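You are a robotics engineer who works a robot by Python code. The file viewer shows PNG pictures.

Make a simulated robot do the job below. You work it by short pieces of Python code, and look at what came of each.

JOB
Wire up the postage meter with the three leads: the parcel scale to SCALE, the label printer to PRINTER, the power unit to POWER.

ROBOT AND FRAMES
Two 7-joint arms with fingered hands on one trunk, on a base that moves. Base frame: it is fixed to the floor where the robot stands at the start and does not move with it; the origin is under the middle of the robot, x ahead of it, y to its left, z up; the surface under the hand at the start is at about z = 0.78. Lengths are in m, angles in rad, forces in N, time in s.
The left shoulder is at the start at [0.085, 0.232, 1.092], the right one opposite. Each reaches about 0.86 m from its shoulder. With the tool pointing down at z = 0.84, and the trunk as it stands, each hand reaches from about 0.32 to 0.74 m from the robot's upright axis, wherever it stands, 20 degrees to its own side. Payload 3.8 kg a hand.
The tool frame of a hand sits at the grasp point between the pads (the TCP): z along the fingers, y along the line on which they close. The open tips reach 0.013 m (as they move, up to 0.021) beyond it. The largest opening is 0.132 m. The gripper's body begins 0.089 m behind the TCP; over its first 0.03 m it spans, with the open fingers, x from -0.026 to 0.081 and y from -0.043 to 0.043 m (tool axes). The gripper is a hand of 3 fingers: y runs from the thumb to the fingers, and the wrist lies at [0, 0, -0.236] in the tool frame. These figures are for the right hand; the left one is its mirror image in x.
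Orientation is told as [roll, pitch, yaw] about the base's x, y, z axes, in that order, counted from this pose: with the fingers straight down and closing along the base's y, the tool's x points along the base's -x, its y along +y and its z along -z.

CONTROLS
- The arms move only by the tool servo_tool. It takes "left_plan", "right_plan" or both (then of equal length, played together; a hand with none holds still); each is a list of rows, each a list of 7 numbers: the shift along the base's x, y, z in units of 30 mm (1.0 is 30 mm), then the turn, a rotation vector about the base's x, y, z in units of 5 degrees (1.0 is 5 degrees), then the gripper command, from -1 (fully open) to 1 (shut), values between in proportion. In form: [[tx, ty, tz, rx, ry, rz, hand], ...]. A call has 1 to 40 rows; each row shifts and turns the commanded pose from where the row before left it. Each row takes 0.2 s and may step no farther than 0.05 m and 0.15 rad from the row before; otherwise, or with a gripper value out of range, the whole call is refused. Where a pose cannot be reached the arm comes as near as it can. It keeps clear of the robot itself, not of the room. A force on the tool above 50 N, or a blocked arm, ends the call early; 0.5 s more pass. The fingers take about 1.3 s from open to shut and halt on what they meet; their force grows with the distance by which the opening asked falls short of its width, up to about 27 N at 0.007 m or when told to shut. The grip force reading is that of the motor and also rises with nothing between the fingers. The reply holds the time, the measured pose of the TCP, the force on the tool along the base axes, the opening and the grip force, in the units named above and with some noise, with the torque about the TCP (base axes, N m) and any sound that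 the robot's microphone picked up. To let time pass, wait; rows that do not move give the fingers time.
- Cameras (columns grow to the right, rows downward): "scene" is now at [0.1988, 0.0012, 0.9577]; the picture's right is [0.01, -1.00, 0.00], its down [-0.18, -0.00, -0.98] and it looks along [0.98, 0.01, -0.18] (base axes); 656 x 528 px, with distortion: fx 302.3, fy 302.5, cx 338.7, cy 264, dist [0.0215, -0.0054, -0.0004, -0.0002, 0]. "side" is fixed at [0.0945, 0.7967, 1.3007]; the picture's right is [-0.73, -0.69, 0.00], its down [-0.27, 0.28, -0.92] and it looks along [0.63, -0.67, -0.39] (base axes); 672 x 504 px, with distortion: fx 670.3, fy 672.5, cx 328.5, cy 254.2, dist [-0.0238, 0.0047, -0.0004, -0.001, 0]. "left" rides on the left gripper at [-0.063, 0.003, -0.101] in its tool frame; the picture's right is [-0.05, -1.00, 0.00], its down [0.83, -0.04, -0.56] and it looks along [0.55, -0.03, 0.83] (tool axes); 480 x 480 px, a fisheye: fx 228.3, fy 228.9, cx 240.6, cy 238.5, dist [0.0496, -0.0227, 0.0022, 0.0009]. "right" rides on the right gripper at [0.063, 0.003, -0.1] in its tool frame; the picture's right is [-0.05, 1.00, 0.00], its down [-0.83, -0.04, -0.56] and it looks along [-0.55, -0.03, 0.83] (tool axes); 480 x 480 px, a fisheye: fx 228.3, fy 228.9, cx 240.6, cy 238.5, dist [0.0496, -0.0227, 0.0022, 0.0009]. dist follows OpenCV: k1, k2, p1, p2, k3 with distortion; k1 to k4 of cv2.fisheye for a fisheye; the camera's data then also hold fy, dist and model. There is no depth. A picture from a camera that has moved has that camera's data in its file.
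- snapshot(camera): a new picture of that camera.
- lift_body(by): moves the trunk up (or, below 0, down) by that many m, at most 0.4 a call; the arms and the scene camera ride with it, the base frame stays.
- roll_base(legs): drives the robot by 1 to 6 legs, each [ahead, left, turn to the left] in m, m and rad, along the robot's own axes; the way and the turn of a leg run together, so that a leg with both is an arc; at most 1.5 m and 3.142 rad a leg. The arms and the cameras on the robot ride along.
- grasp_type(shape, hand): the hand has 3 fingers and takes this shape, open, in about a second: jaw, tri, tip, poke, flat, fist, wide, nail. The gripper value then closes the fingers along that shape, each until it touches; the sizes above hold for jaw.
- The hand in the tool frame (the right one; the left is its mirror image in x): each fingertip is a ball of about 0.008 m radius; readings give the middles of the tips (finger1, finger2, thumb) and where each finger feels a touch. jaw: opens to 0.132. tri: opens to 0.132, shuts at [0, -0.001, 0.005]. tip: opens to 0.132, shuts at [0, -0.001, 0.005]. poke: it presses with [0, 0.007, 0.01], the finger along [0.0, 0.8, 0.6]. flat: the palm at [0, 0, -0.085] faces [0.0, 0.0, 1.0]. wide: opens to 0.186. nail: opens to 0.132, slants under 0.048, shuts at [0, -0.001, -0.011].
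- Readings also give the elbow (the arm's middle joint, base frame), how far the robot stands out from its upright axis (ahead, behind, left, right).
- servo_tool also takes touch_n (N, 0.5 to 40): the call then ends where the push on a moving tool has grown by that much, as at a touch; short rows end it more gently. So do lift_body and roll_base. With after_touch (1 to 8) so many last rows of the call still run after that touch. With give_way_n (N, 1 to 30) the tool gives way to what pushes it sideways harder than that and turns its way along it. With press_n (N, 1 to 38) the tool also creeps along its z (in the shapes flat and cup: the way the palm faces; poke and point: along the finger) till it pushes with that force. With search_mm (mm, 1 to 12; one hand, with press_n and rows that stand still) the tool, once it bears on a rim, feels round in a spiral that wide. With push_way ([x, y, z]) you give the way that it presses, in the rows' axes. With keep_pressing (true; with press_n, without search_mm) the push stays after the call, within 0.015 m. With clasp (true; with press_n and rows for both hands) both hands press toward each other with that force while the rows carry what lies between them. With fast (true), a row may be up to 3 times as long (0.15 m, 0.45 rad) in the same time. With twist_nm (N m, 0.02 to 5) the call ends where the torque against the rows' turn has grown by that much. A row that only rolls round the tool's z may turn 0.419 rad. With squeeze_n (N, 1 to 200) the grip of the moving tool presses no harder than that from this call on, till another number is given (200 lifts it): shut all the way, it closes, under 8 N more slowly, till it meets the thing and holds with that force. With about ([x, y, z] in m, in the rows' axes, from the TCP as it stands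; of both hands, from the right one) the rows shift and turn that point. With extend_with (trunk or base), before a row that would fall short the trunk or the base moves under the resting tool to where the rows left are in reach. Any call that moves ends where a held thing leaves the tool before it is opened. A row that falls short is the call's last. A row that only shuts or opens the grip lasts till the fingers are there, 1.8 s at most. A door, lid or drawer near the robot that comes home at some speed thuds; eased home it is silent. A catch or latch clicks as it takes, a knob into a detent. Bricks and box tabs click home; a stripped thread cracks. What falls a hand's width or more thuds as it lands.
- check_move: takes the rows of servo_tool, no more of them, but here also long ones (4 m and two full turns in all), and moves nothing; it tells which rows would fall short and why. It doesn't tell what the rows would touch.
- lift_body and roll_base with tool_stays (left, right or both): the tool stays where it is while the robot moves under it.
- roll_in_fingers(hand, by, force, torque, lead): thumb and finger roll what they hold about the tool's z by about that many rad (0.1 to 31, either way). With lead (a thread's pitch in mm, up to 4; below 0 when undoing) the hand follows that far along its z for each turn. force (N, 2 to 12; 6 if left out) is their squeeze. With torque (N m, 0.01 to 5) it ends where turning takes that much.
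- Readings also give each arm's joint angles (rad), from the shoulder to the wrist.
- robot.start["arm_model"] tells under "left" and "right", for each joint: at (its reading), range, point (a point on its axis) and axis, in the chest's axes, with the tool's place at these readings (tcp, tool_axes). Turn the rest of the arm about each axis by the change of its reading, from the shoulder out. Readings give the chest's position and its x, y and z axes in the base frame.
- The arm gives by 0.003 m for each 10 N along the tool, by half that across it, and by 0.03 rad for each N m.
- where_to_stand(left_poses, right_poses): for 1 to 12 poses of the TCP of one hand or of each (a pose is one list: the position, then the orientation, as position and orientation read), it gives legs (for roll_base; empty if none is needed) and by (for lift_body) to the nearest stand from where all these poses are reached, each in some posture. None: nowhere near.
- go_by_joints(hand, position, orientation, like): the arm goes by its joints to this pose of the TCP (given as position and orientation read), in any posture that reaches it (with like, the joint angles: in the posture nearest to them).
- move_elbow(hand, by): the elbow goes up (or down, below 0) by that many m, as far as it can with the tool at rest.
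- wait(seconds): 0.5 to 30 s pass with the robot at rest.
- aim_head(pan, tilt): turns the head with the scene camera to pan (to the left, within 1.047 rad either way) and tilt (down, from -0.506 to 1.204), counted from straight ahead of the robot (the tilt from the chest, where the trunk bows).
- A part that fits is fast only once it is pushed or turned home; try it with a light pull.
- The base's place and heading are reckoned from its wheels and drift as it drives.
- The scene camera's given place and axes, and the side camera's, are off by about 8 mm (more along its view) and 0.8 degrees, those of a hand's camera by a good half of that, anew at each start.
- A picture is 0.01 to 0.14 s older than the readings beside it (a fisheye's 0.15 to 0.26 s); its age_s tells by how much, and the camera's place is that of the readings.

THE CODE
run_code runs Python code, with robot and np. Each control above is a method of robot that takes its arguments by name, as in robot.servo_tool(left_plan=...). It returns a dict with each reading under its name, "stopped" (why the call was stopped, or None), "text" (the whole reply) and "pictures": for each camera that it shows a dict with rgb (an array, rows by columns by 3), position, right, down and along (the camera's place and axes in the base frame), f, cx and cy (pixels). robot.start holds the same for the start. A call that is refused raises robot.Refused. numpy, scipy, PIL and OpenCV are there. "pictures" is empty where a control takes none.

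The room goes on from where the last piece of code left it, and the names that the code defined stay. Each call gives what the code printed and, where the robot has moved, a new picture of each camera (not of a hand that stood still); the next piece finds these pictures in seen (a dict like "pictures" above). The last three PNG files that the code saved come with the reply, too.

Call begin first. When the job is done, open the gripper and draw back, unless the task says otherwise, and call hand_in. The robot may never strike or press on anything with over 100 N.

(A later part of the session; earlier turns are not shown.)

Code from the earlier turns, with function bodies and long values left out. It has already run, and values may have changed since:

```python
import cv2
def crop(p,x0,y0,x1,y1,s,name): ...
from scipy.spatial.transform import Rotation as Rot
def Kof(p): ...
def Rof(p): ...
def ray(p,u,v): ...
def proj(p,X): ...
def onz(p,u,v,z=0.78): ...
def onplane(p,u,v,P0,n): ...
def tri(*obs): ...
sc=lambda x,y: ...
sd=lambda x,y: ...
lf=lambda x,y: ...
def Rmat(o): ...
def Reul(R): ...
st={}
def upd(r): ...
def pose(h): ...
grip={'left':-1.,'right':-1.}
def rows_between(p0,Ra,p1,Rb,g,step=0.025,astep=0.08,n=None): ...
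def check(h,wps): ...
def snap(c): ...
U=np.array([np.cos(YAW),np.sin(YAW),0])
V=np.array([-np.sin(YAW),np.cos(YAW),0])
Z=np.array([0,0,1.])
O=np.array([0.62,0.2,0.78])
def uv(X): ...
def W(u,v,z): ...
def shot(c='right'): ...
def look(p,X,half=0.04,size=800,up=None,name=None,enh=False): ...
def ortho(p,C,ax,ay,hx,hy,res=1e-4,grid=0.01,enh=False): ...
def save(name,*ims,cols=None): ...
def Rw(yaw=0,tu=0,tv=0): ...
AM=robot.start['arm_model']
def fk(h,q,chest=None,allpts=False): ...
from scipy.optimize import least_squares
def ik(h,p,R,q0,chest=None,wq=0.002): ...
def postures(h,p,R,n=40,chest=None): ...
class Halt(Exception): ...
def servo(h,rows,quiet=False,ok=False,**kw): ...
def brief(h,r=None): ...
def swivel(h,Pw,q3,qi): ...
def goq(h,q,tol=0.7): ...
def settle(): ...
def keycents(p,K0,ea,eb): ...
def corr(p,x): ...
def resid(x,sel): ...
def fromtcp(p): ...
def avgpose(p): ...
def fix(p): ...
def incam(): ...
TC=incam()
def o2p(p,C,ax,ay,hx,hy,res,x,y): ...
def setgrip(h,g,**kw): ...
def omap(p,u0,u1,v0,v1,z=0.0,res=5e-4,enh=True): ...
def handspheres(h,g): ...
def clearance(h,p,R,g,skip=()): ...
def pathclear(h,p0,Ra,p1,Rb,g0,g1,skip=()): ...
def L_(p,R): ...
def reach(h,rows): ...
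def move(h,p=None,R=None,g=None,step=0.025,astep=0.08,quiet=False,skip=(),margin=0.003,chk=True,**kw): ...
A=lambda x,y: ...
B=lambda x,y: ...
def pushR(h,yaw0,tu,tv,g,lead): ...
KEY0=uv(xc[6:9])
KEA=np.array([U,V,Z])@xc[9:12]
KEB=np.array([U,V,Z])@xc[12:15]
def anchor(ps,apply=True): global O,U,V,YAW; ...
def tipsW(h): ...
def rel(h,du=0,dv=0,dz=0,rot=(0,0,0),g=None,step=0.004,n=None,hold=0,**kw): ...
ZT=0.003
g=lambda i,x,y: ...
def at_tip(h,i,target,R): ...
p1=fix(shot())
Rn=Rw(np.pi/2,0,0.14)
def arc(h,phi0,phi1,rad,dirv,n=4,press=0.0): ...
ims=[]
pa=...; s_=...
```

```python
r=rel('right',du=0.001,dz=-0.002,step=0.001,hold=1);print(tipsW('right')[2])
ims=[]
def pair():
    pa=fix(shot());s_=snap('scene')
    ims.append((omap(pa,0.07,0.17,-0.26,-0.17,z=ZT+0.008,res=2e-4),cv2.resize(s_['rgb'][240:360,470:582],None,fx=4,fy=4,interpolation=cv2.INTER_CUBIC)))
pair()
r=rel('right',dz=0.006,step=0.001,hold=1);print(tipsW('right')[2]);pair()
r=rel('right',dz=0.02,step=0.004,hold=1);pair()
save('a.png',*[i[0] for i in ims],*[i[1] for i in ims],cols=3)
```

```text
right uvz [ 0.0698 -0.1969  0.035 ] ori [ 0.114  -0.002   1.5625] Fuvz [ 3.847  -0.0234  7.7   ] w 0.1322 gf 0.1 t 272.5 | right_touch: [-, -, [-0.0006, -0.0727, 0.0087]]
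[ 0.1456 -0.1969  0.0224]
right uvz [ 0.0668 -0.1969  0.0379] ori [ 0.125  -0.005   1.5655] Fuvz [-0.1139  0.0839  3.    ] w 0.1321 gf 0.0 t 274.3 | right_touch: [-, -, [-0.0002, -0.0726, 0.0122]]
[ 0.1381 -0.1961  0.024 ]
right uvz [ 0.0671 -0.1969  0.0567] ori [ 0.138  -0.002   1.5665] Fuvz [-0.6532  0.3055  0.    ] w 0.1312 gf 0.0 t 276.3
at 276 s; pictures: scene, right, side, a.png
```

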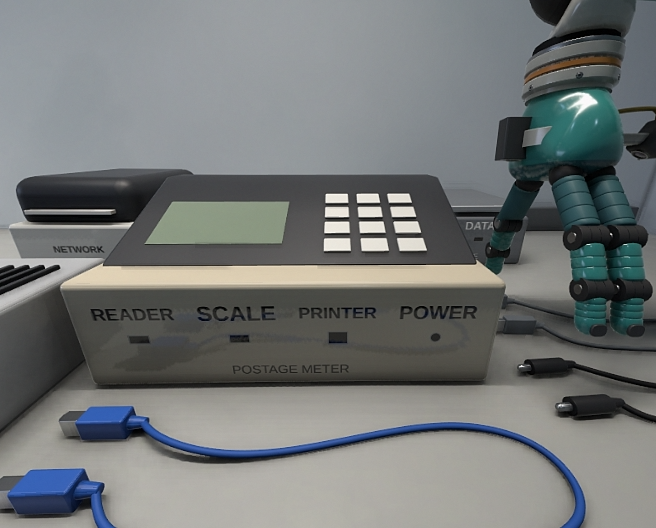

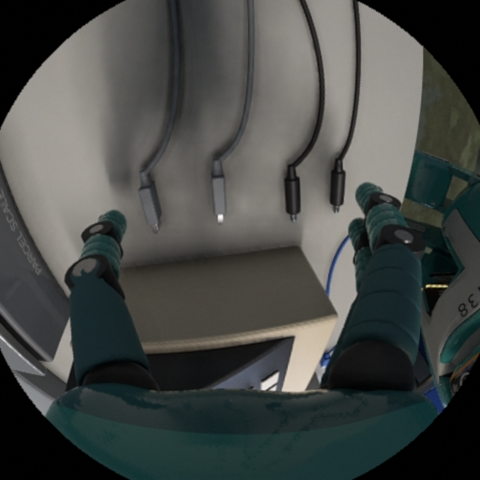

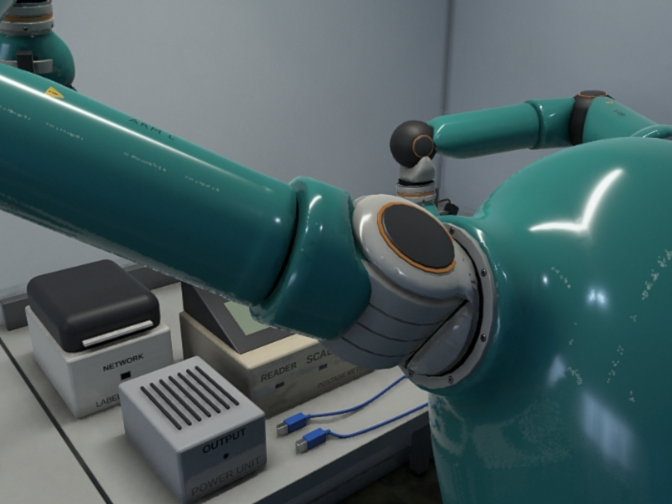

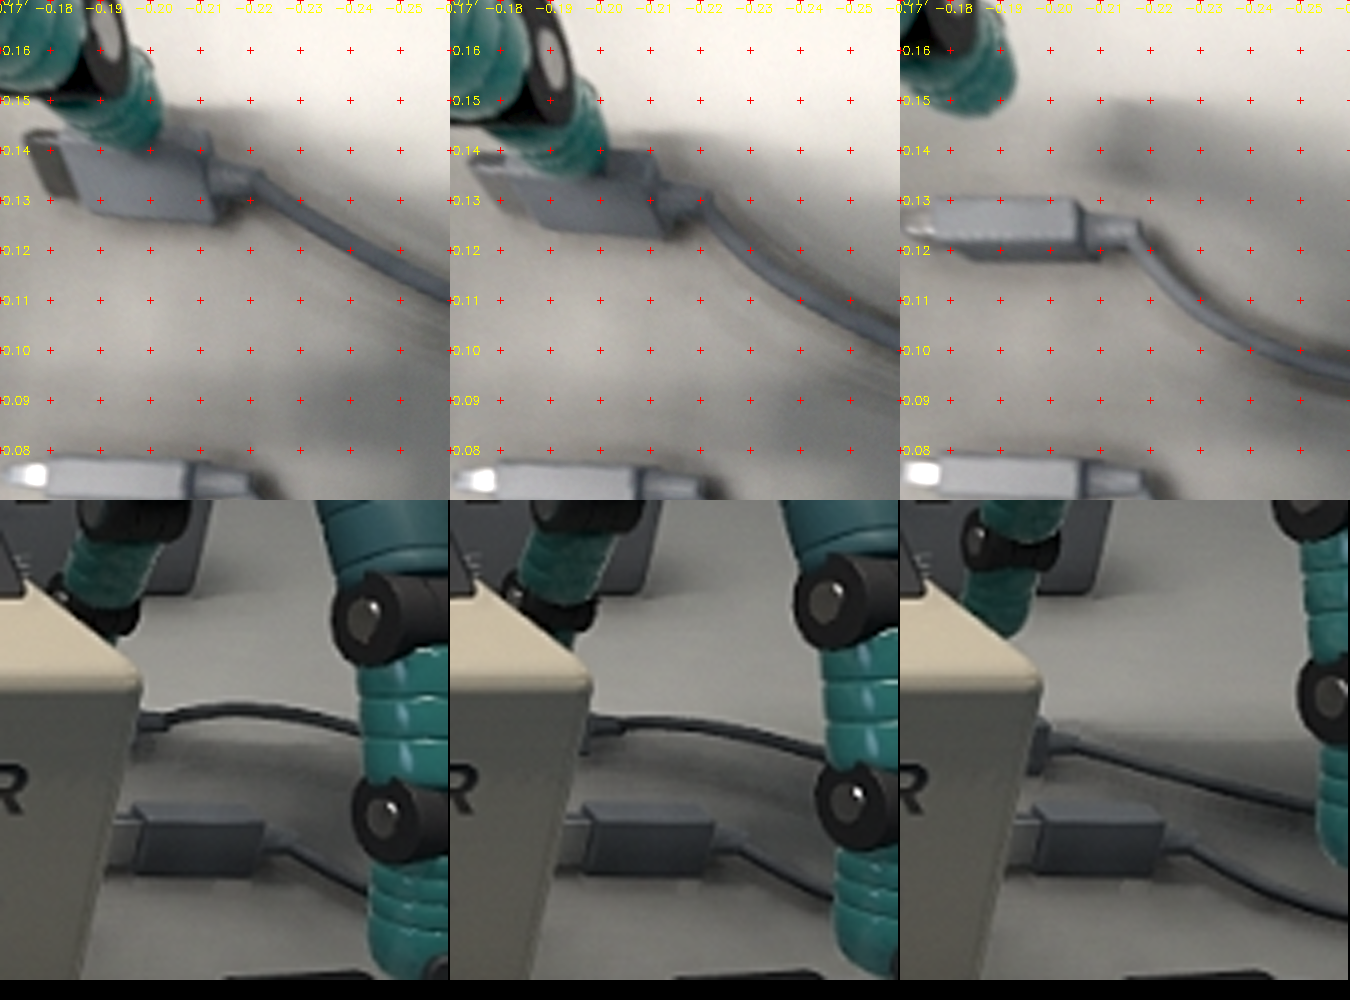

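```python
for n,(px,xx) in dict(thPIP=((113.3,255.3),0.011),thDIP=((186.7,223.3),0.010),f1DIP=((300,193.3),0.022),f1PIP=((361.3,228),0.023)).items():
    print(n,onplane(TC,*px,[xx,0,0],[1,0,0]))
for n,(px,xx) in dict(thPIP=((88,266),0.011),thDIP=((99,228),0.010),f1DIP=((385,200),0.022),f1PIP=((403,236),0.023)).items():
    print('open',n,onplane(TC,*px,[xx,0,0],[1,0,0]))
def frame(a,w):
    a=np.array(a)/np.linalg.norm(a);w=np.array(w)-a*(a@w);w/=np.linalg.norm(w);return np.array([a,w,np.cross(a,w)]).T
def graspL(P0,F,a0=-0.004,w0=0.0025,beta=0.07):
    a,w,n=F.T;z=-w*np.cos(beta)-a*np.sin(beta);y=n;x=np.cross(y,z)
    return P0+a*a0+w*w0-z*0.0045,np.array([x,y,z]).T
def graspR(P0,F,a0=-0.0185,beta=0.17):
    a,w,n=F.T;z=n*np.cos(beta)+a*np.sin(beta);y=-w;x=np.cross(y,z)
    return P0+a*a0-z*0.004,np.array([x,y,z]).T
cp,ca=np.array(st['chest position']),np.array(st['chest axes']).T
ql=np.array(st['left_joint angles']);qr=np.array(st['right_joint angles']);print(ql,qr)
rg=np.array(AM['left']['range'])
mg=lambda q:np.min(np.minimum(q-rg[:,0],rg[:,1]-q))
res=[]
for d in (0,-0.1):
 for (u_,v_,z_) in ((0.08,-0.28,0.14),(0.03,-0.15,0.2)):
  for yaw in (0.3,0.8,1.2,1.57,2.0,2.5):
    for roll in (0,0.4,0.8):
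        a=U*np.cos(yaw)+V*np.sin(yaw);F=frame(a,Rot.from_rotvec(a*roll).apply(Z))
        P0=W(u_,v_,z_)
        q1_,e1=ik('left',*graspL(P0,F),np.array([2.1,0.5,-1.5,1.2,-1.2,1.4,-1.8]),(cp+U*d,ca));q2_,e2=ik('right',*graspR(P0,F),np.array([1.4,0.9,-1.0,1.9,0.9,-0.9,-1.0]),(cp+U*d,ca))
        if e1<0.002 and e2<0.002: res.append((min(mg(q1_),mg(q2_)),d,(u_,v_,z_),yaw,roll,q1_.round(1),q2_.round(1),uv(fk('right',q2_,(cp+U*d,ca),True)[2][3]).round(2)))
res.sort(key=lambda x:-x[0])
for x in res[:16]: print(round(x[0],2),*x[1:])
```

```text
thPIP [ 0.011  -0.0467 -0.0412]
thDIP [ 0.01   -0.0213 -0.0183]
f1DIP [ 0.022   0.0271 -0.019 ]
f1PIP [ 0.023   0.0403 -0.0483]
open thPIP [ 0.011  -0.0556 -0.0476]
open thDIP [ 0.01   -0.0684 -0.0173]
open f1DIP [ 0.022   0.0633 -0.0258]
open f1PIP [ 0.023   0.0532 -0.0537]
[ 2.587  1.559 -1.634  1.574 -1.216  1.784 -1.316] [ 1.784  1.199 -1.26   2.03   1.719 -1.536 -1.901]
0.41 0 (0.08, -0.28, 0.14) 2.5 0.4 [ 2.3  0.2 -1.4  1.  -1.   1.2 -0.9] [ 1.2  2.  -1.3  2.1  0.3  0.6 -2. ] [-0.24 -0.57  0.4 ]
0.37 -0.1 (0.03, -0.15, 0.2) 2.5 0 [ 2.5  0.4 -1.5  1.2 -1.1  1.5 -0.9] [ 0.7  1.5 -0.4  2.1  0.2  0.3 -2. ] [-0.28 -0.57  0.24]
0.37 0 (0.08, -0.28, 0.14) 2.5 0 [ 2.5 -0.  -1.5  0.8 -1.2  1.5 -0.9] [ 0.   1.4  0.1  1.9  0.   0.7 -2. ] [-0.29 -0.59  0.23]
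0.31 -0.1 (0.03, -0.15, 0.2) 2.5 0.4 [ 2.3  0.6 -1.4  1.2 -1.   1.4 -1.1] [ 1.8  1.7 -1.4  2.2 -0.4  0.3 -1.1] [-0.26 -0.56  0.37]
0.16 0 (0.08, -0.28, 0.14) 2.0 0 [ 2.4 -0.  -1.5  0.8 -1.2  1.5 -1.4] [-0.2  1.1  0.3  2.4 -0.1  0.1 -2. ] [-0.38 -0.56  0.17]
0.09 0 (0.03, -0.15, 0.2) 2.5 0.8 [ 2.1  0.8 -1.3  1.7 -0.8  1.  -1. ] [ 0.9  1.2  0.1  2.4  1.7 -1.4 -2.9] [-0.13 -0.54  0.2 ]
0.05 -0.1 (0.03, -0.15, 0.2) 2.0 0.8 [ 2.2  0.1 -1.2  0.3 -0.8  2.  -1.9] [ 1.6  1.6 -0.8  2.4  1.3 -1.  -2.3] [-0.22 -0.54  0.34]
0.0 0 (0.08, -0.28, 0.14) 2.0 0.4 [ 2.3 -0.1 -1.3  0.5 -1.   1.6 -1.7] [-0.2  1.2  0.5  2.5  1.3 -0.5 -3. ] [-0.35 -0.58  0.2 ]
0.0 0 (0.03, -0.15, 0.2) 0.3 0.4 [ 2.4  0.1 -1.3  1.  -1.1  2.  -2.9] [ 2.7  0.4 -1.9  2.1  1.9 -2.   0.1] [-0.01 -0.17  0.49]
0.0 0 (0.03, -0.15, 0.2) 0.3 0 [ 2.3  0.4 -1.2  1.5 -1.2  1.6 -2.8] [ 2.7  0.  -2.2  2.   2.  -2.   0. ] [-0.06 -0.07  0.47]
0.0 0 (0.03, -0.15, 0.2) 0.8 0 [ 2.4  0.5 -1.3  1.5 -1.2  1.6 -2.3] [ 2.8  0.  -2.1  2.4  1.7 -2.   0.2] [-0.06 -0.07  0.47]
0.0 -0.1 (0.03, -0.15, 0.2) 0.8 0 [ 2.3  0.4 -1.4  1.1 -1.2  1.6 -2.6] [ 2.7  0.3 -2.3  2.2  1.3 -2.  -0.1] [-0.12 -0.14  0.47]
0.0 -0.1 (0.03, -0.15, 0.2) 2.0 0 [ 2.4  0.4 -1.5  1.2 -1.2  1.5 -1.4] [ 0.5  1.2 -0.2  2.5 -0.  -0.5 -2.1] [-0.32 -0.55  0.14]
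0.0 0 (0.08, -0.28, 0.14) 0.8 0 [ 2.4 -0.1 -1.4  0.7 -1.2  1.6 -2.6] [ 0.3  0.1 -0.5  2.5 -1.3 -1.2 -2.3] [-0.34 -0.28 -0.04]
0.0 0 (0.03, -0.15, 0.2) 0.8 0.4 [ 2.4  0.2 -1.3  1.  -1.   1.9 -2.5] [ 3.   0.3 -2.   2.5  1.6 -1.6  0. ] [-0.09 -0.15  0.56]
0.0 0 (0.03, -0.15, 0.2) 2.5 0 [ 2.6  0.5 -1.5  1.6 -1.1  1.4 -0.6] [ 0.5  1.9 -0.5  2.5  1.2  0.5 -3. ] [-0.22 -0.58  0.35]
at 276 s; pictures: none, as the robot has not moved
```

```python
def gw(w): return float(np.clip(1-2*w/0.132,-1,1))
r=move('right',W(0.124,-0.205,0.05),Rw(np.pi/2))
setgrip('right',gw(0.03));settle();p1=fix(shot())
save('a.png',omap(p1,0.09,0.16,-0.25,-0.15,z=ZT+0.016,res=1e-4))
print(st['right_fingertips'])
```

```text
right uvz [ 0.1239 -0.2047  0.0511] ori [0.004  0.003  1.5715] Fuvz [ 0.4105 -0.0389  0.2   ] w 0.1312 gf 0.0 t 277.3
[[0.0116, 0.023, 0.004], [-0.0116, 0.0221, 0.0049], [-0.0001, -0.0238, 0.0036]]
at 280 s; pictures: scene, right, side, a.png
```

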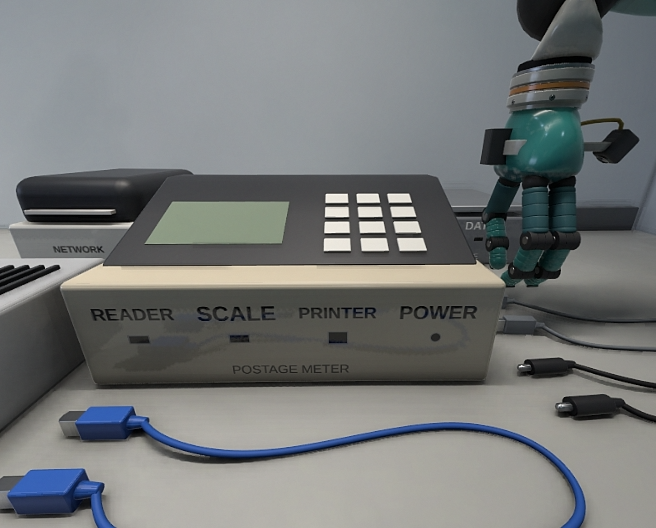

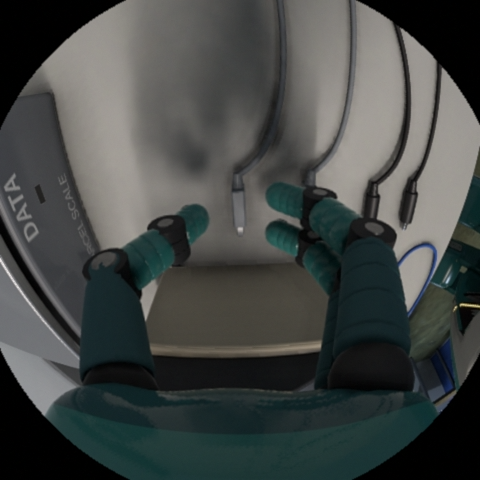

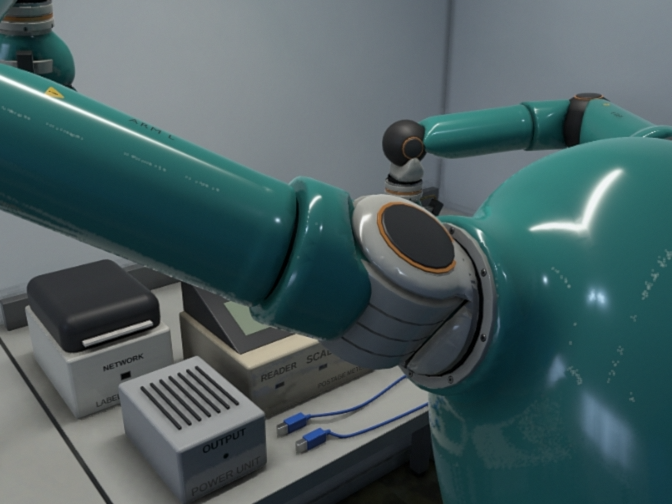

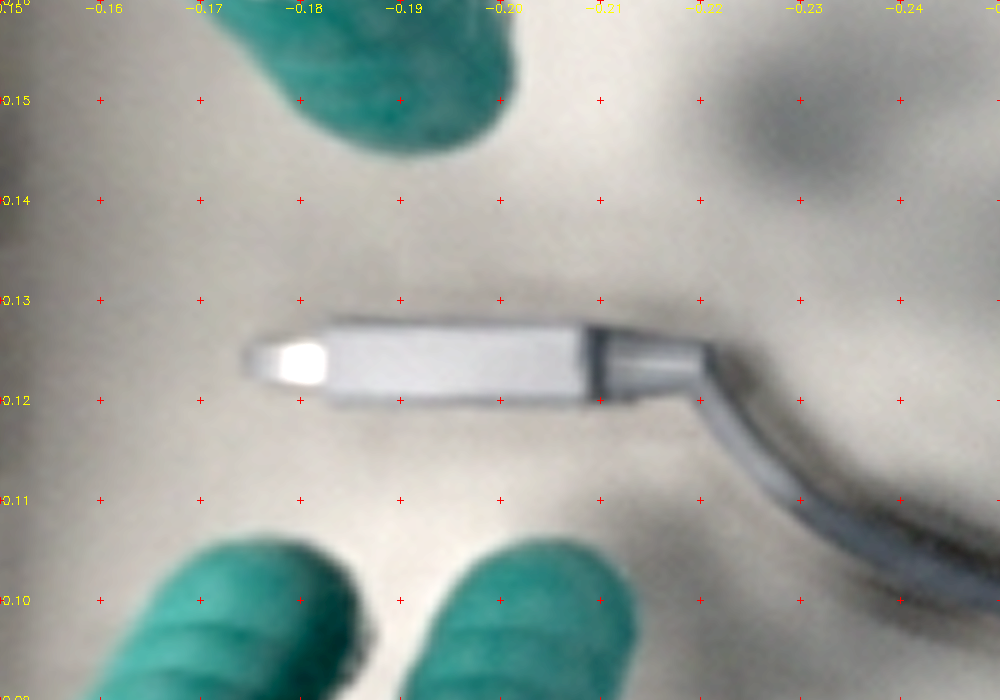

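```python
def tview(p,C=(0,0,0.004),hx=0.035,hy=0.035,res=1e-4,enh=True):
    """right camera picture laid on a plane of the tool frame: plug direction (-x) up, +y to the left"""
    q=dict(TC);q['rgb']=p['rgb']
    return ortho(q,np.array(C),[0,-1,0],[-1,0,0],hx,hy,res=res,enh=enh)
def touchtxt(r):
    return [l for l in r['text'].split('\n') if '_touch' in l]
r=move('right',W(0.1237,-0.2017,ZT+0.028),Rw(np.pi/2),step=0.008)
r=move('right',W(0.1237,-0.2017,ZT+0.0155),Rw(np.pi/2),step=0.003,skip=('table',),touch_n=3,ok=True)
pa=shot()
r=setgrip('right',1.0,squeeze_n=10);brief('right',r);print(st['right_fingertips'])
pb=shot()
r=rel('right',dz=0.05,step=0.008);print(st['right_fingertips'])
pc=shot()
save('a.png',*[tview(p,(0,0,-0.001),0.025,0.035) for p in (pa,pb,pc)])
```

```text
right uvz [ 0.1246 -0.2004  0.0297] ori [0.004  0.003  1.5715] Fuvz [-0.5904  1.2253  1.5   ] w 0.0307 gf 0.0 t 281.4
right uvz [ 0.1239 -0.2036  0.0185] ori [-0.005  -0.006   1.5725] Fuvz [ 1.3214 -0.7099  0.1   ] w 0.0307 gf 0.0 t 282.7
right uvz [ 0.1228 -0.2035  0.0195] ori [-0.005  -0.006   1.5725] Fuvz [-0.0389 -0.4105  0.7   ] w 0.0058 gf 0.1 t 284.4 | left_mean force: [-0.05, -0.04, -0.01] | right_mean force: [-0.06, -0.04, 0.3] | right_touch: [-, [-0.0115, 0.0032, 0.0049], [0.0011, -0.0068, 0.0037]]
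[[0.0119, 0.0076, 0.0055], [-0.0119, 0.0111, 0.0053], [-0.0003, -0.0154, 0.004]]
right uvz [ 0.1225 -0.2039  0.0674] ori [-0.007  -0.005   1.5695] Fuvz [-0.8209  0.0778  0.4   ] w 0.0043 gf 7.4 t 286.2 | right_touch: [[0.0086, 0.0006, 0.0063], [-0.0122, 0.0039, 0.0032], [0.0014, -0.007, 0.0048]]
[[0.0124, 0.005, 0.006], [-0.0116, 0.0099, 0.0056], [0.0002, -0.013, 0.0039]]
at 286 s; pictures: scene, right, side, a.png
```

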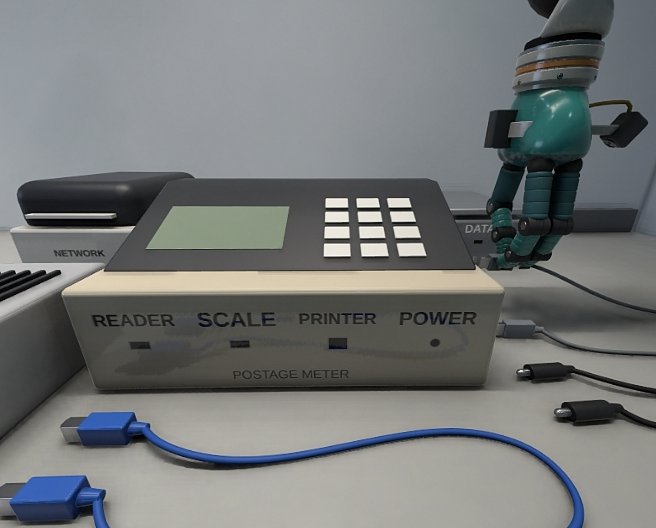

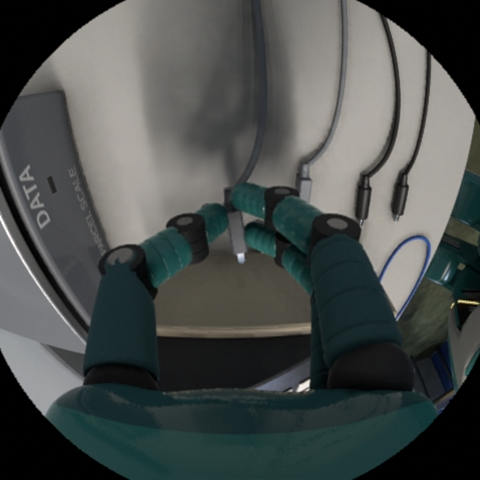

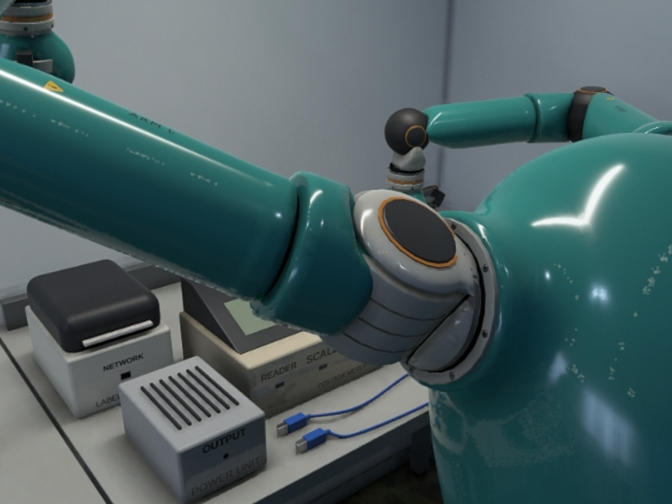

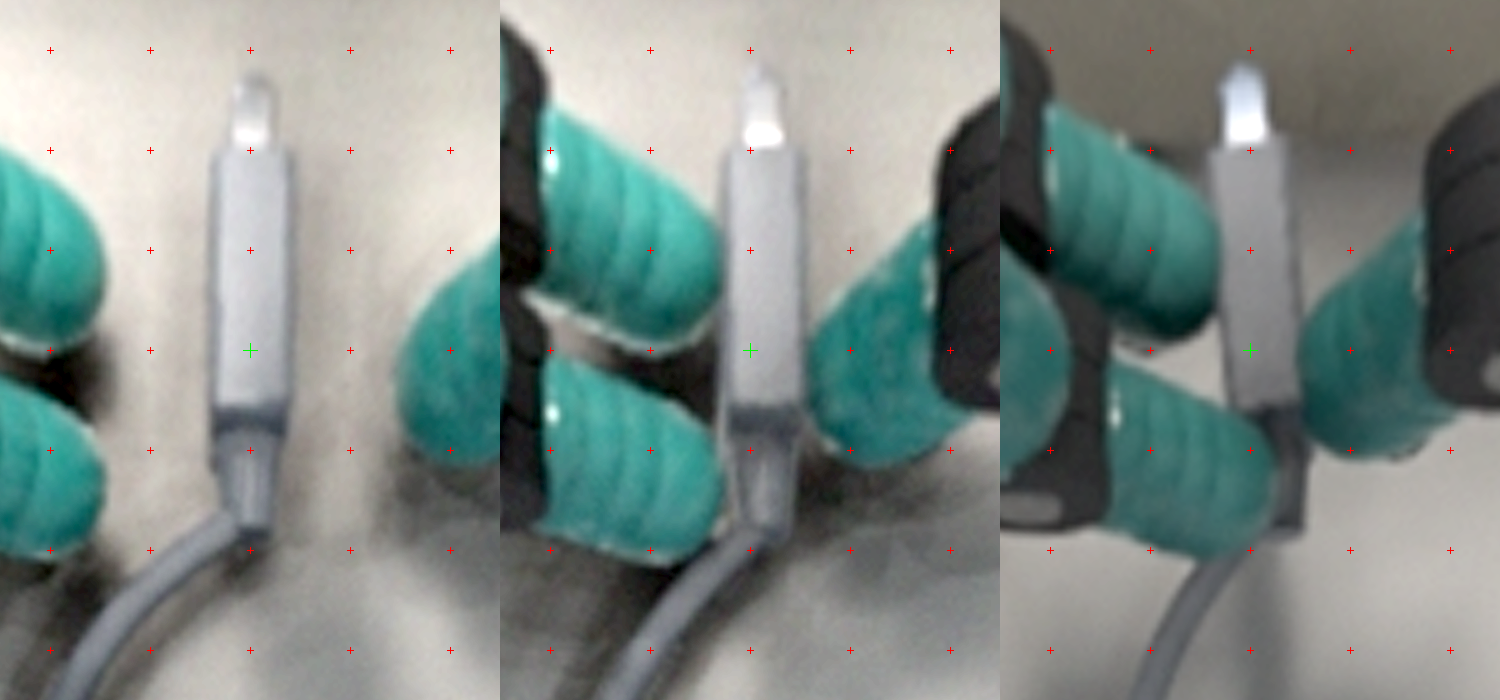

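```python
def handspheres(h,g):
    w=np.interp(g,[-1,1],[0.074,0.008]);f=(w-0.014)/0.06
    chain=np.array([[w,0.0045,0.0085],[0.024+0.043*f,-0.0185-0.003*f,0.0115],[0.0435+0.013*f,-0.045-0.006*f,0.013],[0.028,-0.09,0.014]])
    pts=[chain[0]]
    for a,b,n in zip(chain[:-1],chain[1:],(3,3,4)):
        pts+=[a+(b-a)*t for t in np.arange(1,n+1)/n]
    S_=[]
    for x,sg in((0.012,1),(-0.012,1),(0,-1)):
        S_+=[[x,sg*q[0],q[1],q[2]] for q in pts]
    S_+=[[0,0.018,-0.113,0.028],[0,-0.018,-0.113,0.028],[0,0,-0.135,0.04],[0,0,-0.165,0.042],[0,0,-0.2,0.042],[0,0,-0.236,0.05],[-0.038,0.008,-0.112,0.016],[-0.038,-0.008,-0.112,0.016],[-0.038,0,-0.125,0.016],[0.067,0.002,-0.108,0.019],[0.045,0,-0.115,0.012]]
    S_=np.array(S_)
    if h=='left':S_[:,0]*=-1
    return S_
def handpair(pl,Rl,gl,pr,Rr_,gr):
    A_=handspheres('left',gl);B_=handspheres('right',gr)
    a=pl+A_[:,:3]@Rl.T;b=pr+B_[:,:3]@Rr_.T
    d=np.linalg.norm(a[:,None]-b[None],axis=2)-A_[:,3][:,None]-B_[:,3][None];return d.min()
def Rhand(yaw,pitch):
    """right hand with the plug pointing at yaw, and upward by pitch"""
    Rr_=Rw(yaw);return Rot.from_rotvec(-Rr_[:,1]*pitch).as_matrix()@Rr_
def leftpose(pr,Rr_,reach_=0.0205+0.0065,roll=0,yoff=0,zoff=0.003):
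    z=Rr_[:,0];y=Rot.from_rotvec(z*roll).apply(Rr_[:,1]);x=np.cross(y,z)
    return pr+Rr_@np.array([-reach_,yoff,zoff])-z*0.0045,np.array([x,y,z]).T
cp,ca=np.array(st['chest position']),np.array(st['chest axes']).T
res=[]
for (u_,v_,z_) in ((0.1,-0.24,0.12),(0.1,-0.2,0.16),(0.04,-0.22,0.12),(0.04,-0.15,0.16),(0.16,-0.24,0.16)):
  for yaw in (1.3,1.57,1.9):
    for pitch in (0.2,0.45,0.7):
        pr=W(u_,v_,z_);Rr_=Rhand(yaw,pitch)
        q2_,e2=ik('right',pr,Rr_,np.array(st['right_joint angles']))
        # roll that takes the left fingers' side (+y) toward the right tool's +z (down)
        ro=np.pi/2
        pa_,Ra_=leftpose(pr,Rr_);pb_,Rb_=leftpose(pr,Rr_,roll=ro)
        qa_,ea_=ik('left',pa_,Ra_,np.array([2.1,0.5,-1.5,1.2,-1.2,1.2,-1.8]));qb_,eb_=ik('left',pb_,Rb_,qa_+[0,0,0,0,0,0,0])
        cl=min(clearance('left',pa_,Ra_,0.7)[0],clearance('left',pb_,Rb_,0.7)[0],clearance('right',pr,Rr_,0.5)[0])
        res.append((min(mg(q2_),mg(qa_),mg(qb_))-100*max(e2,ea_,eb_),(u_,v_,z_),yaw,pitch,round(cl,3),q2_.round(1),qa_.round(1),qb_.round(1),uv(fk('right',q2_,None,True)[2][3]).round(2),uv(fk('left',qa_,None,True)[2][3]).round(2)))
print(Rb_[:,1]@Rr_[:,2],(-Rr_[:,0])[2],handpair(pa_,Ra_,0.93,pr,Rr_,0.9),handpair(pb_,Rb_,0.93,pr,Rr_,0.76))
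res.sort(key=lambda x:-x[0])
for x in res[:14]: print(round(x[0],2),*x[1:])
```

```text
1.0 0.6442176872376909 -0.0018321913001235653 0.000832063817741327
0.65 (0.16, -0.24, 0.16) 1.3 0.45 -0.006 [ 1.7  1.5 -1.   1.9  2.  -1.3 -2.1] [ 2.1  0.6 -1.6  1.2 -0.2  0.8  0.1] [ 1.9  0.6 -1.3  1.2 -0.6  0.9 -1.2] [-0.1  -0.53  0.35] [0.05 0.23 0.34]
0.63 (0.16, -0.24, 0.16) 1.3 0.7 0.021 [ 1.5  1.6 -1.   1.9  2.2 -1.  -2.3] [ 2.3  0.5 -1.8  1.2 -0.3  0.8  0.3] [ 2.1  0.5 -1.5  1.2 -0.7  0.9 -1.1] [-0.13 -0.55  0.34] [0.04 0.19 0.39]
0.58 (0.16, -0.24, 0.16) 1.57 0.45 -0.007 [ 1.7  1.4 -1.   1.7  2.  -1.4 -2.4] [ 2.2  0.7 -1.8  1.6  0.2  0.3  0. ] [ 2.1  0.7 -1.6  1.6 -0.5  0.4 -1. ] [-0.08 -0.52  0.33] [0.04 0.25 0.39]
0.5 (0.16, -0.24, 0.16) 1.3 0.2 -0.017 [ 1.8  1.4 -1.1  1.8  1.8 -1.5 -2. ] [ 1.9  0.6 -1.5  1.2 -0.1  0.8 -0.1] [ 1.7  0.5 -1.1  1.2 -0.5  0.9 -1.4] [-0.06 -0.5   0.35] [0.05 0.24 0.27]
0.5 (0.1, -0.24, 0.12) 1.57 0.45 -0.021 [ 1.6  1.6 -1.1  2.   2.  -1.2 -2.4] [ 2.2  0.7 -1.8  1.8  0.3  0.1 -0.2] [ 2.1  0.7 -1.7  1.8 -0.5  0.1 -1.1] [-0.12 -0.55  0.34] [0.04 0.26 0.37]
0.5 (0.1, -0.2, 0.16) 1.57 0.2 -0.019 [ 1.8  1.4 -1.1  2.   1.9 -1.5 -2. ] [ 1.8  0.9 -1.5  1.9  0.2  0.2 -0.4] [ 1.7  0.9 -1.3  1.9 -0.5  0.2 -1.3] [-0.06 -0.5   0.35] [0.02 0.34 0.29]
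0.49 (0.1, -0.2, 0.16) 1.57 0.45 0.006 [ 1.7  1.5 -1.   2.   2.  -1.3 -2.2] [ 2.3  0.9 -1.9  1.9  0.3  0.2 -0.2] [ 2.1  0.9 -1.7  1.9 -0.5  0.2 -1. ] [-0.09 -0.53  0.35] [0.02 0.3  0.4 ]
0.47 (0.1, -0.24, 0.12) 1.57 0.2 -0.046 [ 1.7  1.5 -1.1  2.   1.8 -1.4 -2.1] [ 1.8  0.8 -1.5  1.8  0.2  0.2 -0.4] [ 1.6  0.7 -1.4  1.8 -0.6  0.2 -1.3] [-0.08 -0.52  0.35] [0.03 0.3  0.25]
0.47 (0.1, -0.24, 0.12) 1.9 0.2 -0.033 [ 1.7  1.4 -1.1  2.   1.9 -1.5 -2.5] [ 1.5  0.7 -1.3  2.   0.1 -0.4 -0.5] [ 1.8  0.7 -1.6  2.  -0.4 -0.5 -1.3] [-0.07 -0.52  0.34] [0.01 0.31 0.18]
0.45 (0.16, -0.24, 0.16) 1.57 0.2 -0.037 [ 1.8  1.3 -1.1  1.8  1.8 -1.6 -2.3] [ 1.9  0.7 -1.5  1.6  0.1  0.3 -0.2] [ 1.7  0.7 -1.3  1.6 -0.5  0.4 -1.3] [-0.05 -0.49  0.35] [0.04 0.29 0.29]
0.45 (0.1, -0.2, 0.16) 1.3 0.2 -0.032 [ 1.9  1.4 -1.1  2.1  1.8 -1.5 -1.7] [ 1.9  0.8 -1.6  1.6  0.1  0.6 -0.2] [ 1.7  0.8 -1.2  1.6 -0.4  0.7 -1.4] [-0.06 -0.5   0.36] [0.03 0.31 0.3 ]
0.42 (0.1, -0.24, 0.12) 1.3 0.2 -0.056 [ 1.8  1.5 -1.1  2.1  1.8 -1.4 -1.8] [ 1.8  0.7 -1.5  1.4  0.   0.6 -0.2] [ 1.6  0.6 -1.2  1.4 -0.5  0.7 -1.5] [-0.09 -0.53  0.35] [0.04 0.27 0.26]
0.39 (0.1, -0.24, 0.12) 1.3 0.45 -0.034 [ 1.7  1.6 -1.1  2.1  1.9 -1.1 -2. ] [ 2.1  0.7 -1.8  1.5 -0.   0.6 -0. ] [ 1.9  0.7 -1.4  1.5 -0.5  0.6 -1.2] [-0.14 -0.55  0.36] [0.05 0.24 0.34]
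0.39 (0.16, -0.24, 0.16) 1.57 0.7 0.021 [ 1.5  1.5 -0.9  1.7  2.2 -1.3 -2.6] [ 2.5  0.6 -2.1  1.5  0.1  0.4  0.3] [ 2.3  0.6 -1.8  1.5 -0.5  0.5 -0.8] [-0.1  -0.54  0.32] [0.01 0.19 0.46]
at 286 s; pictures: none, as the robot has not moved
```

```python
calL=[]
for pos,R in [(W(0.10,0.1,0.25),Rw(-0.3,0,0)),(W(0.10,0.0,0.2),Rw(0,-0.3,0)),(W(0.08,-0.02,0.2),Rw(0.8,-0.3,0)),(W(0.08,-0.01,0.2),Rw(1.57,-0.5,0)),(W(0.08,0.0,0.19),Rw(2.3,-0.4,-0.2)),(W(0.07,0.02,0.22),Rw(2.9,-0.3,-0.3)),(W(0.09,0.02,0.21),Rw(1.4,-0.8,-0.1))]:
    print(round(handpair(pos,R,-0.3,*pose('right'),0.9),3))
    r=move('left',pos,R,g=-0.3);settle();calL.append(shot('left'));print(st['left_joint angles'])
save('a.png',*[p['rgb'] for p in calL],cols=4)
```

```text
0.195
left uvz [0.0994 0.098  0.2487] ori [-0.001   0.001  -0.3045] Fuvz [-0.0539 -0.3116  0.3   ] w 0.0847 gf 0.0 t 288.8 | right_touch: [[0.0079, 0.0011, 0.0073], [-0.0117, 0.0049, 0.0037], [0.0012, -0.0055, 0.0049]]
[2.525, 1.145, -1.618, 1.82, -1.044, 1.559, -0.716]
0.095
left uvz [0.0999 0.0019 0.2014] ori [-0.292   0.      0.0075] Fuvz [ 0.12  -0.791 -0.1  ] w 0.0847 gf 0.0 t 290.9 | right_touch: [[0.0084, 0.0013, 0.0073], [-0.0123, 0.0045, 0.0045], [0.0007, -0.0056, 0.0046]]
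[2.44, 1.068, -1.639, 1.876, -1.031, 1.159, -0.346]
0.088
left uvz [ 0.0818 -0.0194  0.2004] ori [-0.216   0.217   0.7775] Fuvz [ 0.3716 -0.4494  0.8   ] w 0.0847 gf 0.1 t 293.8 | right_touch: [[0.008, 0.0007, 0.0071], [-0.0112, 0.0041, 0.0047], [0.0017, -0.0069, 0.0048]]
[2.545, 1.023, -1.752, 1.922, -0.976, 1.049, 0.483]
0.13
left uvz [ 0.08   -0.0117  0.1999] ori [0.     0.503  1.5715] Fuvz [-0.3116  0.0539 -0.6   ] w 0.0847 gf 0.1 t 296.6 | right_touch: [[0.0082, 0.0017, 0.0067], [-0.0127, 0.0032, 0.0043], [0.001, -0.0061, 0.0052]]
[2.569, 1.157, -1.866, 2.014, -0.871, 0.826, 1.094]
0.116
left uvz [0.0795 0.0008 0.1889] ori [0.125  0.423  2.3275] Fuvz [0.5482 0.3866 0.2   ] w 0.0847 gf 0.0 t 299.4 | right_touch: [[0.0081, 0.0006, 0.0076], [-0.0112, 0.0031, 0.0045], [0.0016, -0.0061, 0.0053]]
[2.641, 1.155, -1.902, 2.166, -1.225, 0.791, 2.138]
0.125
left uvz [0.0702 0.0204 0.2217] ori [0.222  0.357  2.9465] Fuvz [ 0.1139 -0.0839 -0.5   ] w 0.0847 gf 0.1 t 301.9 | right_touch: [[0.0087, 0.0012, 0.0074], [-0.0119, 0.0043, 0.0045], [0.0015, -0.0061, 0.0048]]
[2.717, 1.192, -1.836, 2.234, -1.304, 0.953, 2.862]
0.157
left uvz [0.0897 0.0204 0.211 ] ori [-0.295   0.761   1.2755] Fuvz [ 0.4705 -0.4344  0.5   ] w 0.0847 gf 0.2 t 306.7 | right_touch: [[0.0079, 0.0017, 0.0071], [-0.0125, 0.0045, 0.0038], [0.0008, -0.0058, 0.0051]]
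[2.182, 1.435, -1.534, 2.14, -0.949, 0.691, 0.785]
at 307 s; pictures: scene, left, side, a.png
```

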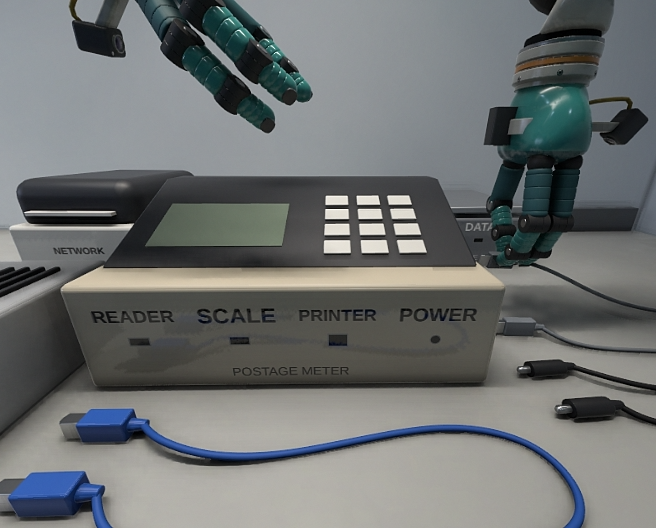

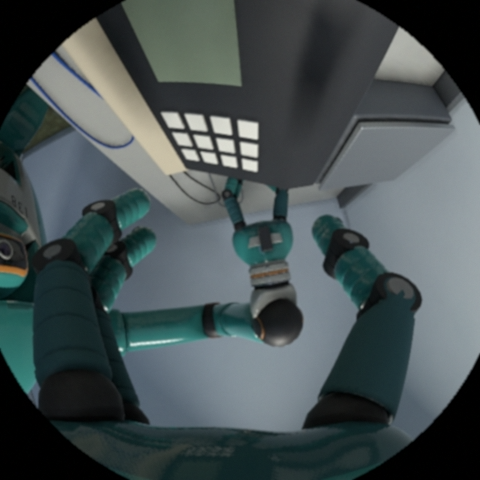

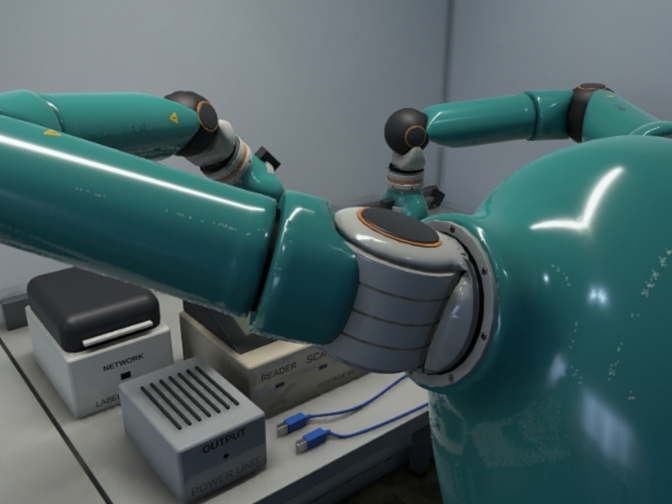

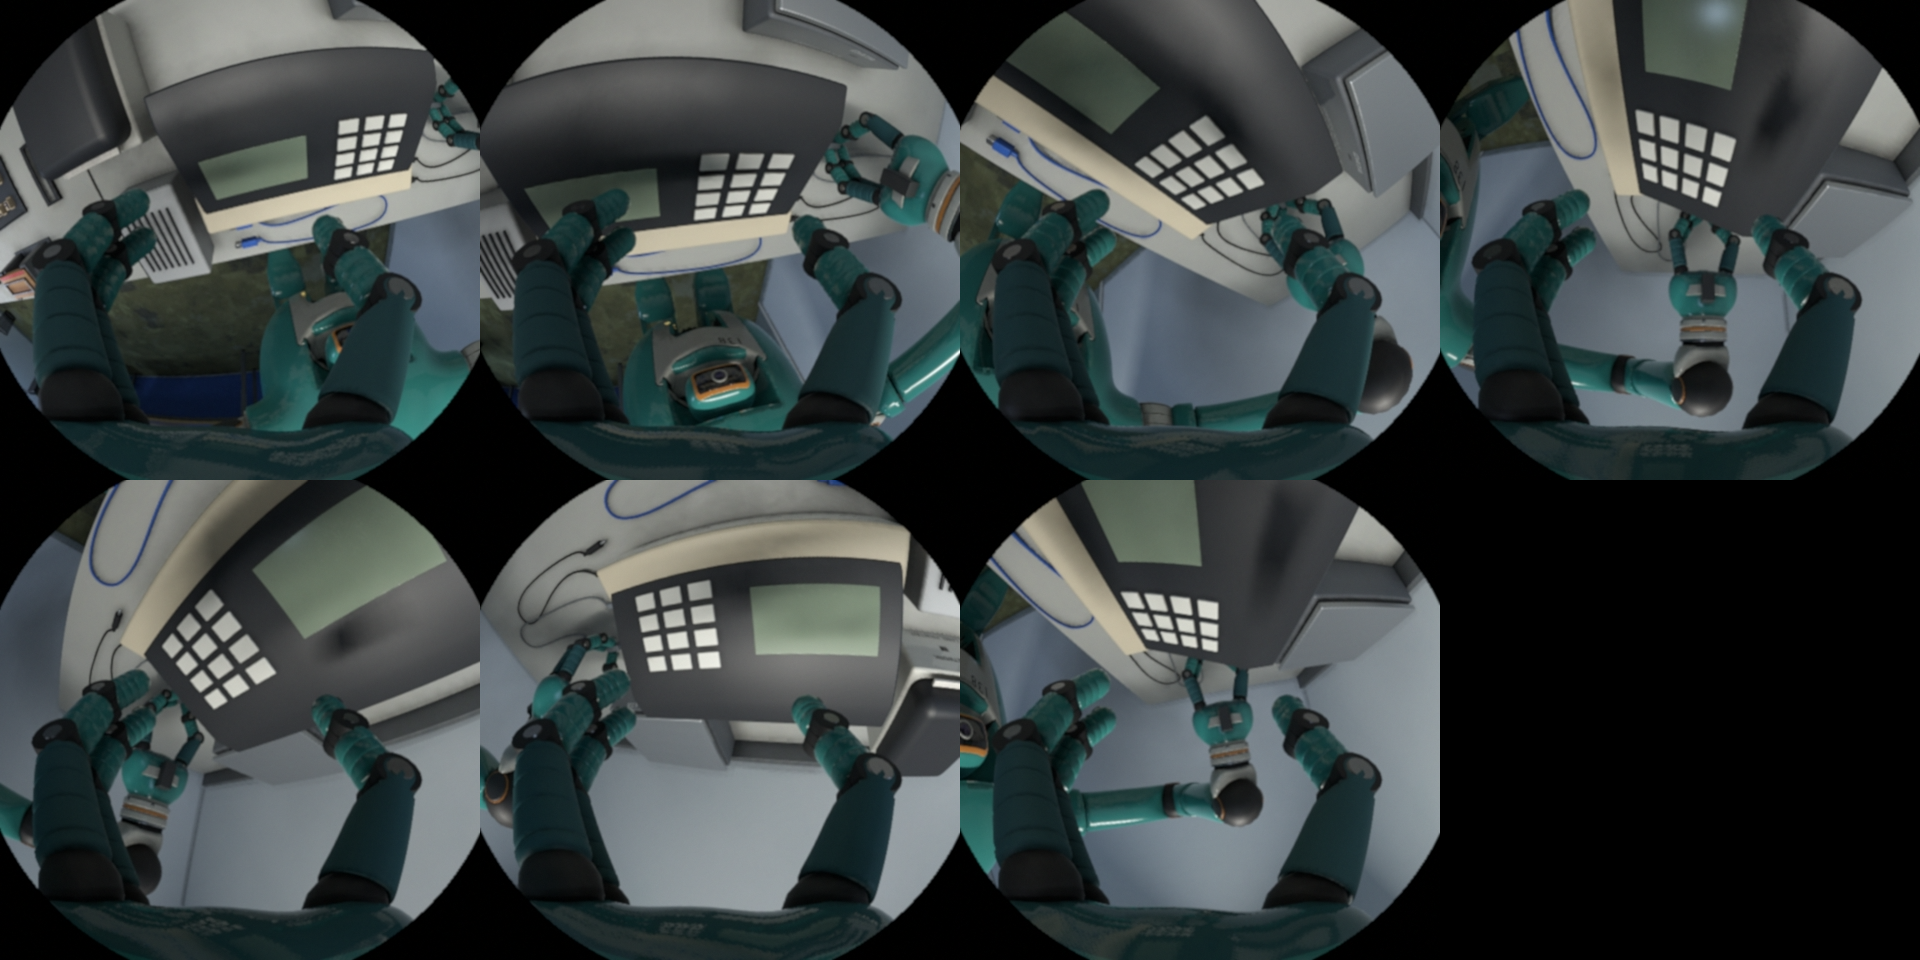

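```python
tcL=np.mean([p['Rt'].T@(p['position']-p['tcp']) for p in calL],0);RcL=Rot.from_matrix([p['Rt'].T@Rof(p) for p in calL]).mean().as_matrix()
def avgposeL(p):
    q=dict(p);q['position']=0.5*(p['position']+p['tcp']+p['Rt']@tcL)
    q['right'],q['down'],q['along']=Rot.from_matrix([Rof(p),p['Rt']@RcL]).mean().as_matrix().T;return q
Bm=np.array([U,V,Z]).T;kk=(O+Bm@KEY0,Bm@KEA,Bm@KEB)
xl=np.zeros(9)
for it in range(4):
    ob=[keycents(corr(avgposeL(p),xl),kk[0]+xl[6:9],kk[1],kk[2])[0] for p in calL]
    def f(x): return np.r_[np.concatenate([(proj(corr(avgposeL(p),x),[kk[0]+x[6:9]+i*kk[1]+j*kk[2] for i,j in o])-np.array(list(o.values()))).ravel() for p,o in zip(calL,ob)]),x[:3]/0.004*0.5,x[3:6]/0.008*0.5,x[6:9]/0.001*1.0]
    s=least_squares(f,xl,loss='soft_l1',f_scale=0.5,x_scale=0.001);xl=s.x
    print(xl,np.sqrt(np.mean(s.fun**2)).round(2),[len(o) for o in ob])
def fixL(p): return corr(avgposeL(p),xl)
q=dict(calL[0]);q['position']=tcL.copy();q['right'],q['down'],q['along']=RcL.T;TCL=corr(q,xl);print(TCL['position'])
HP=W(0.12,-0.21,0.185);HR=Rhand(1.35,0.55)
r=move('left',W(0.13,0.03,0.25),Rw(1.35,-0.9,0),g=gw(0.025))
r=move('right',W(0.122,-0.225,0.13),Rhand(1.45,0.3),step=0.015)
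r=move('right',HP,HR,step=0.015)
pl_,Rl_=leftpose(*pose('right'),reach_=0.08)
r=move('left',pl_,Rl_);settle()
pR=shot();pL=shot('left');print(st['left_joint angles'])
```

```text
[ 0.0052  0.001   0.0053  0.0014 -0.0025  0.0048 -0.0007 -0.0004 -0.0006] 0.43 [12, 11, 12, 12, 12, 12, 12]
[ 0.0052  0.001   0.0053  0.0014 -0.0025  0.0048 -0.0007 -0.0004 -0.0006] 0.43 [12, 11, 12, 12, 12, 12, 12]
[ 0.0052  0.001   0.0053  0.0014 -0.0025  0.0048 -0.0007 -0.0004 -0.0006] 0.43 [12, 11, 12, 12, 12, 12, 12]
[ 0.0052  0.001   0.0053  0.0014 -0.0025  0.0048 -0.0007 -0.0004 -0.0006] 0.43 [12, 11, 12, 12, 12, 12, 12]
[-0.0591 -0.0021 -0.0952]
left uvz [0.1296 0.0297 0.2506] ori [-0.259   0.874   1.2275] Fuvz [-0.2755 -0.8509  0.6   ] w 0.0335 gf 0.1 t 308.4 | right_touch: [[0.008, 0.001, 0.0068], [-0.0117, 0.0039, 0.0042], [0.0021, -0.0063, 0.0045]]
right uvz [ 0.123  -0.2245  0.1296] ori [ 0.002  -0.304   1.4495] Fuvz [0.4494 0.3716 0.1   ] w 0.004 gf 6.6 t 310.1 | right_touch: [[0.0081, 0.0009, 0.0064], [-0.012, 0.0038, 0.0045], [-0.0001, -0.0062, 0.005]]
right uvz [ 0.1209 -0.2095  0.1858] ori [-0.006  -0.547   1.3505] Fuvz [-0.4494 -0.3716 -0.6   ] w 0.004 gf 7.2 t 311.3 | right_touch: [[0.0077, 0.001, 0.0073], [-0.0125, 0.0034, 0.0037], [0.0007, -0.006, 0.0053]]
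left uvz [ 0.1388 -0.1361  0.2253] ori [-0.018   1.02    1.3325] Fuvz [ 1.1775 -0.4283 -0.6   ] w 0.0239 gf 0.0 t 313.2 | right_touch: [[0.008, 0.001, 0.0069], [-0.0114, 0.0037, 0.0046], [-0.0005, -0.0056, 0.0051]]
[2.072, 0.892, -1.403, 1.569, -0.59, 0.805, 0.534]
at 314 s; pictures: scene, right, left, side
```

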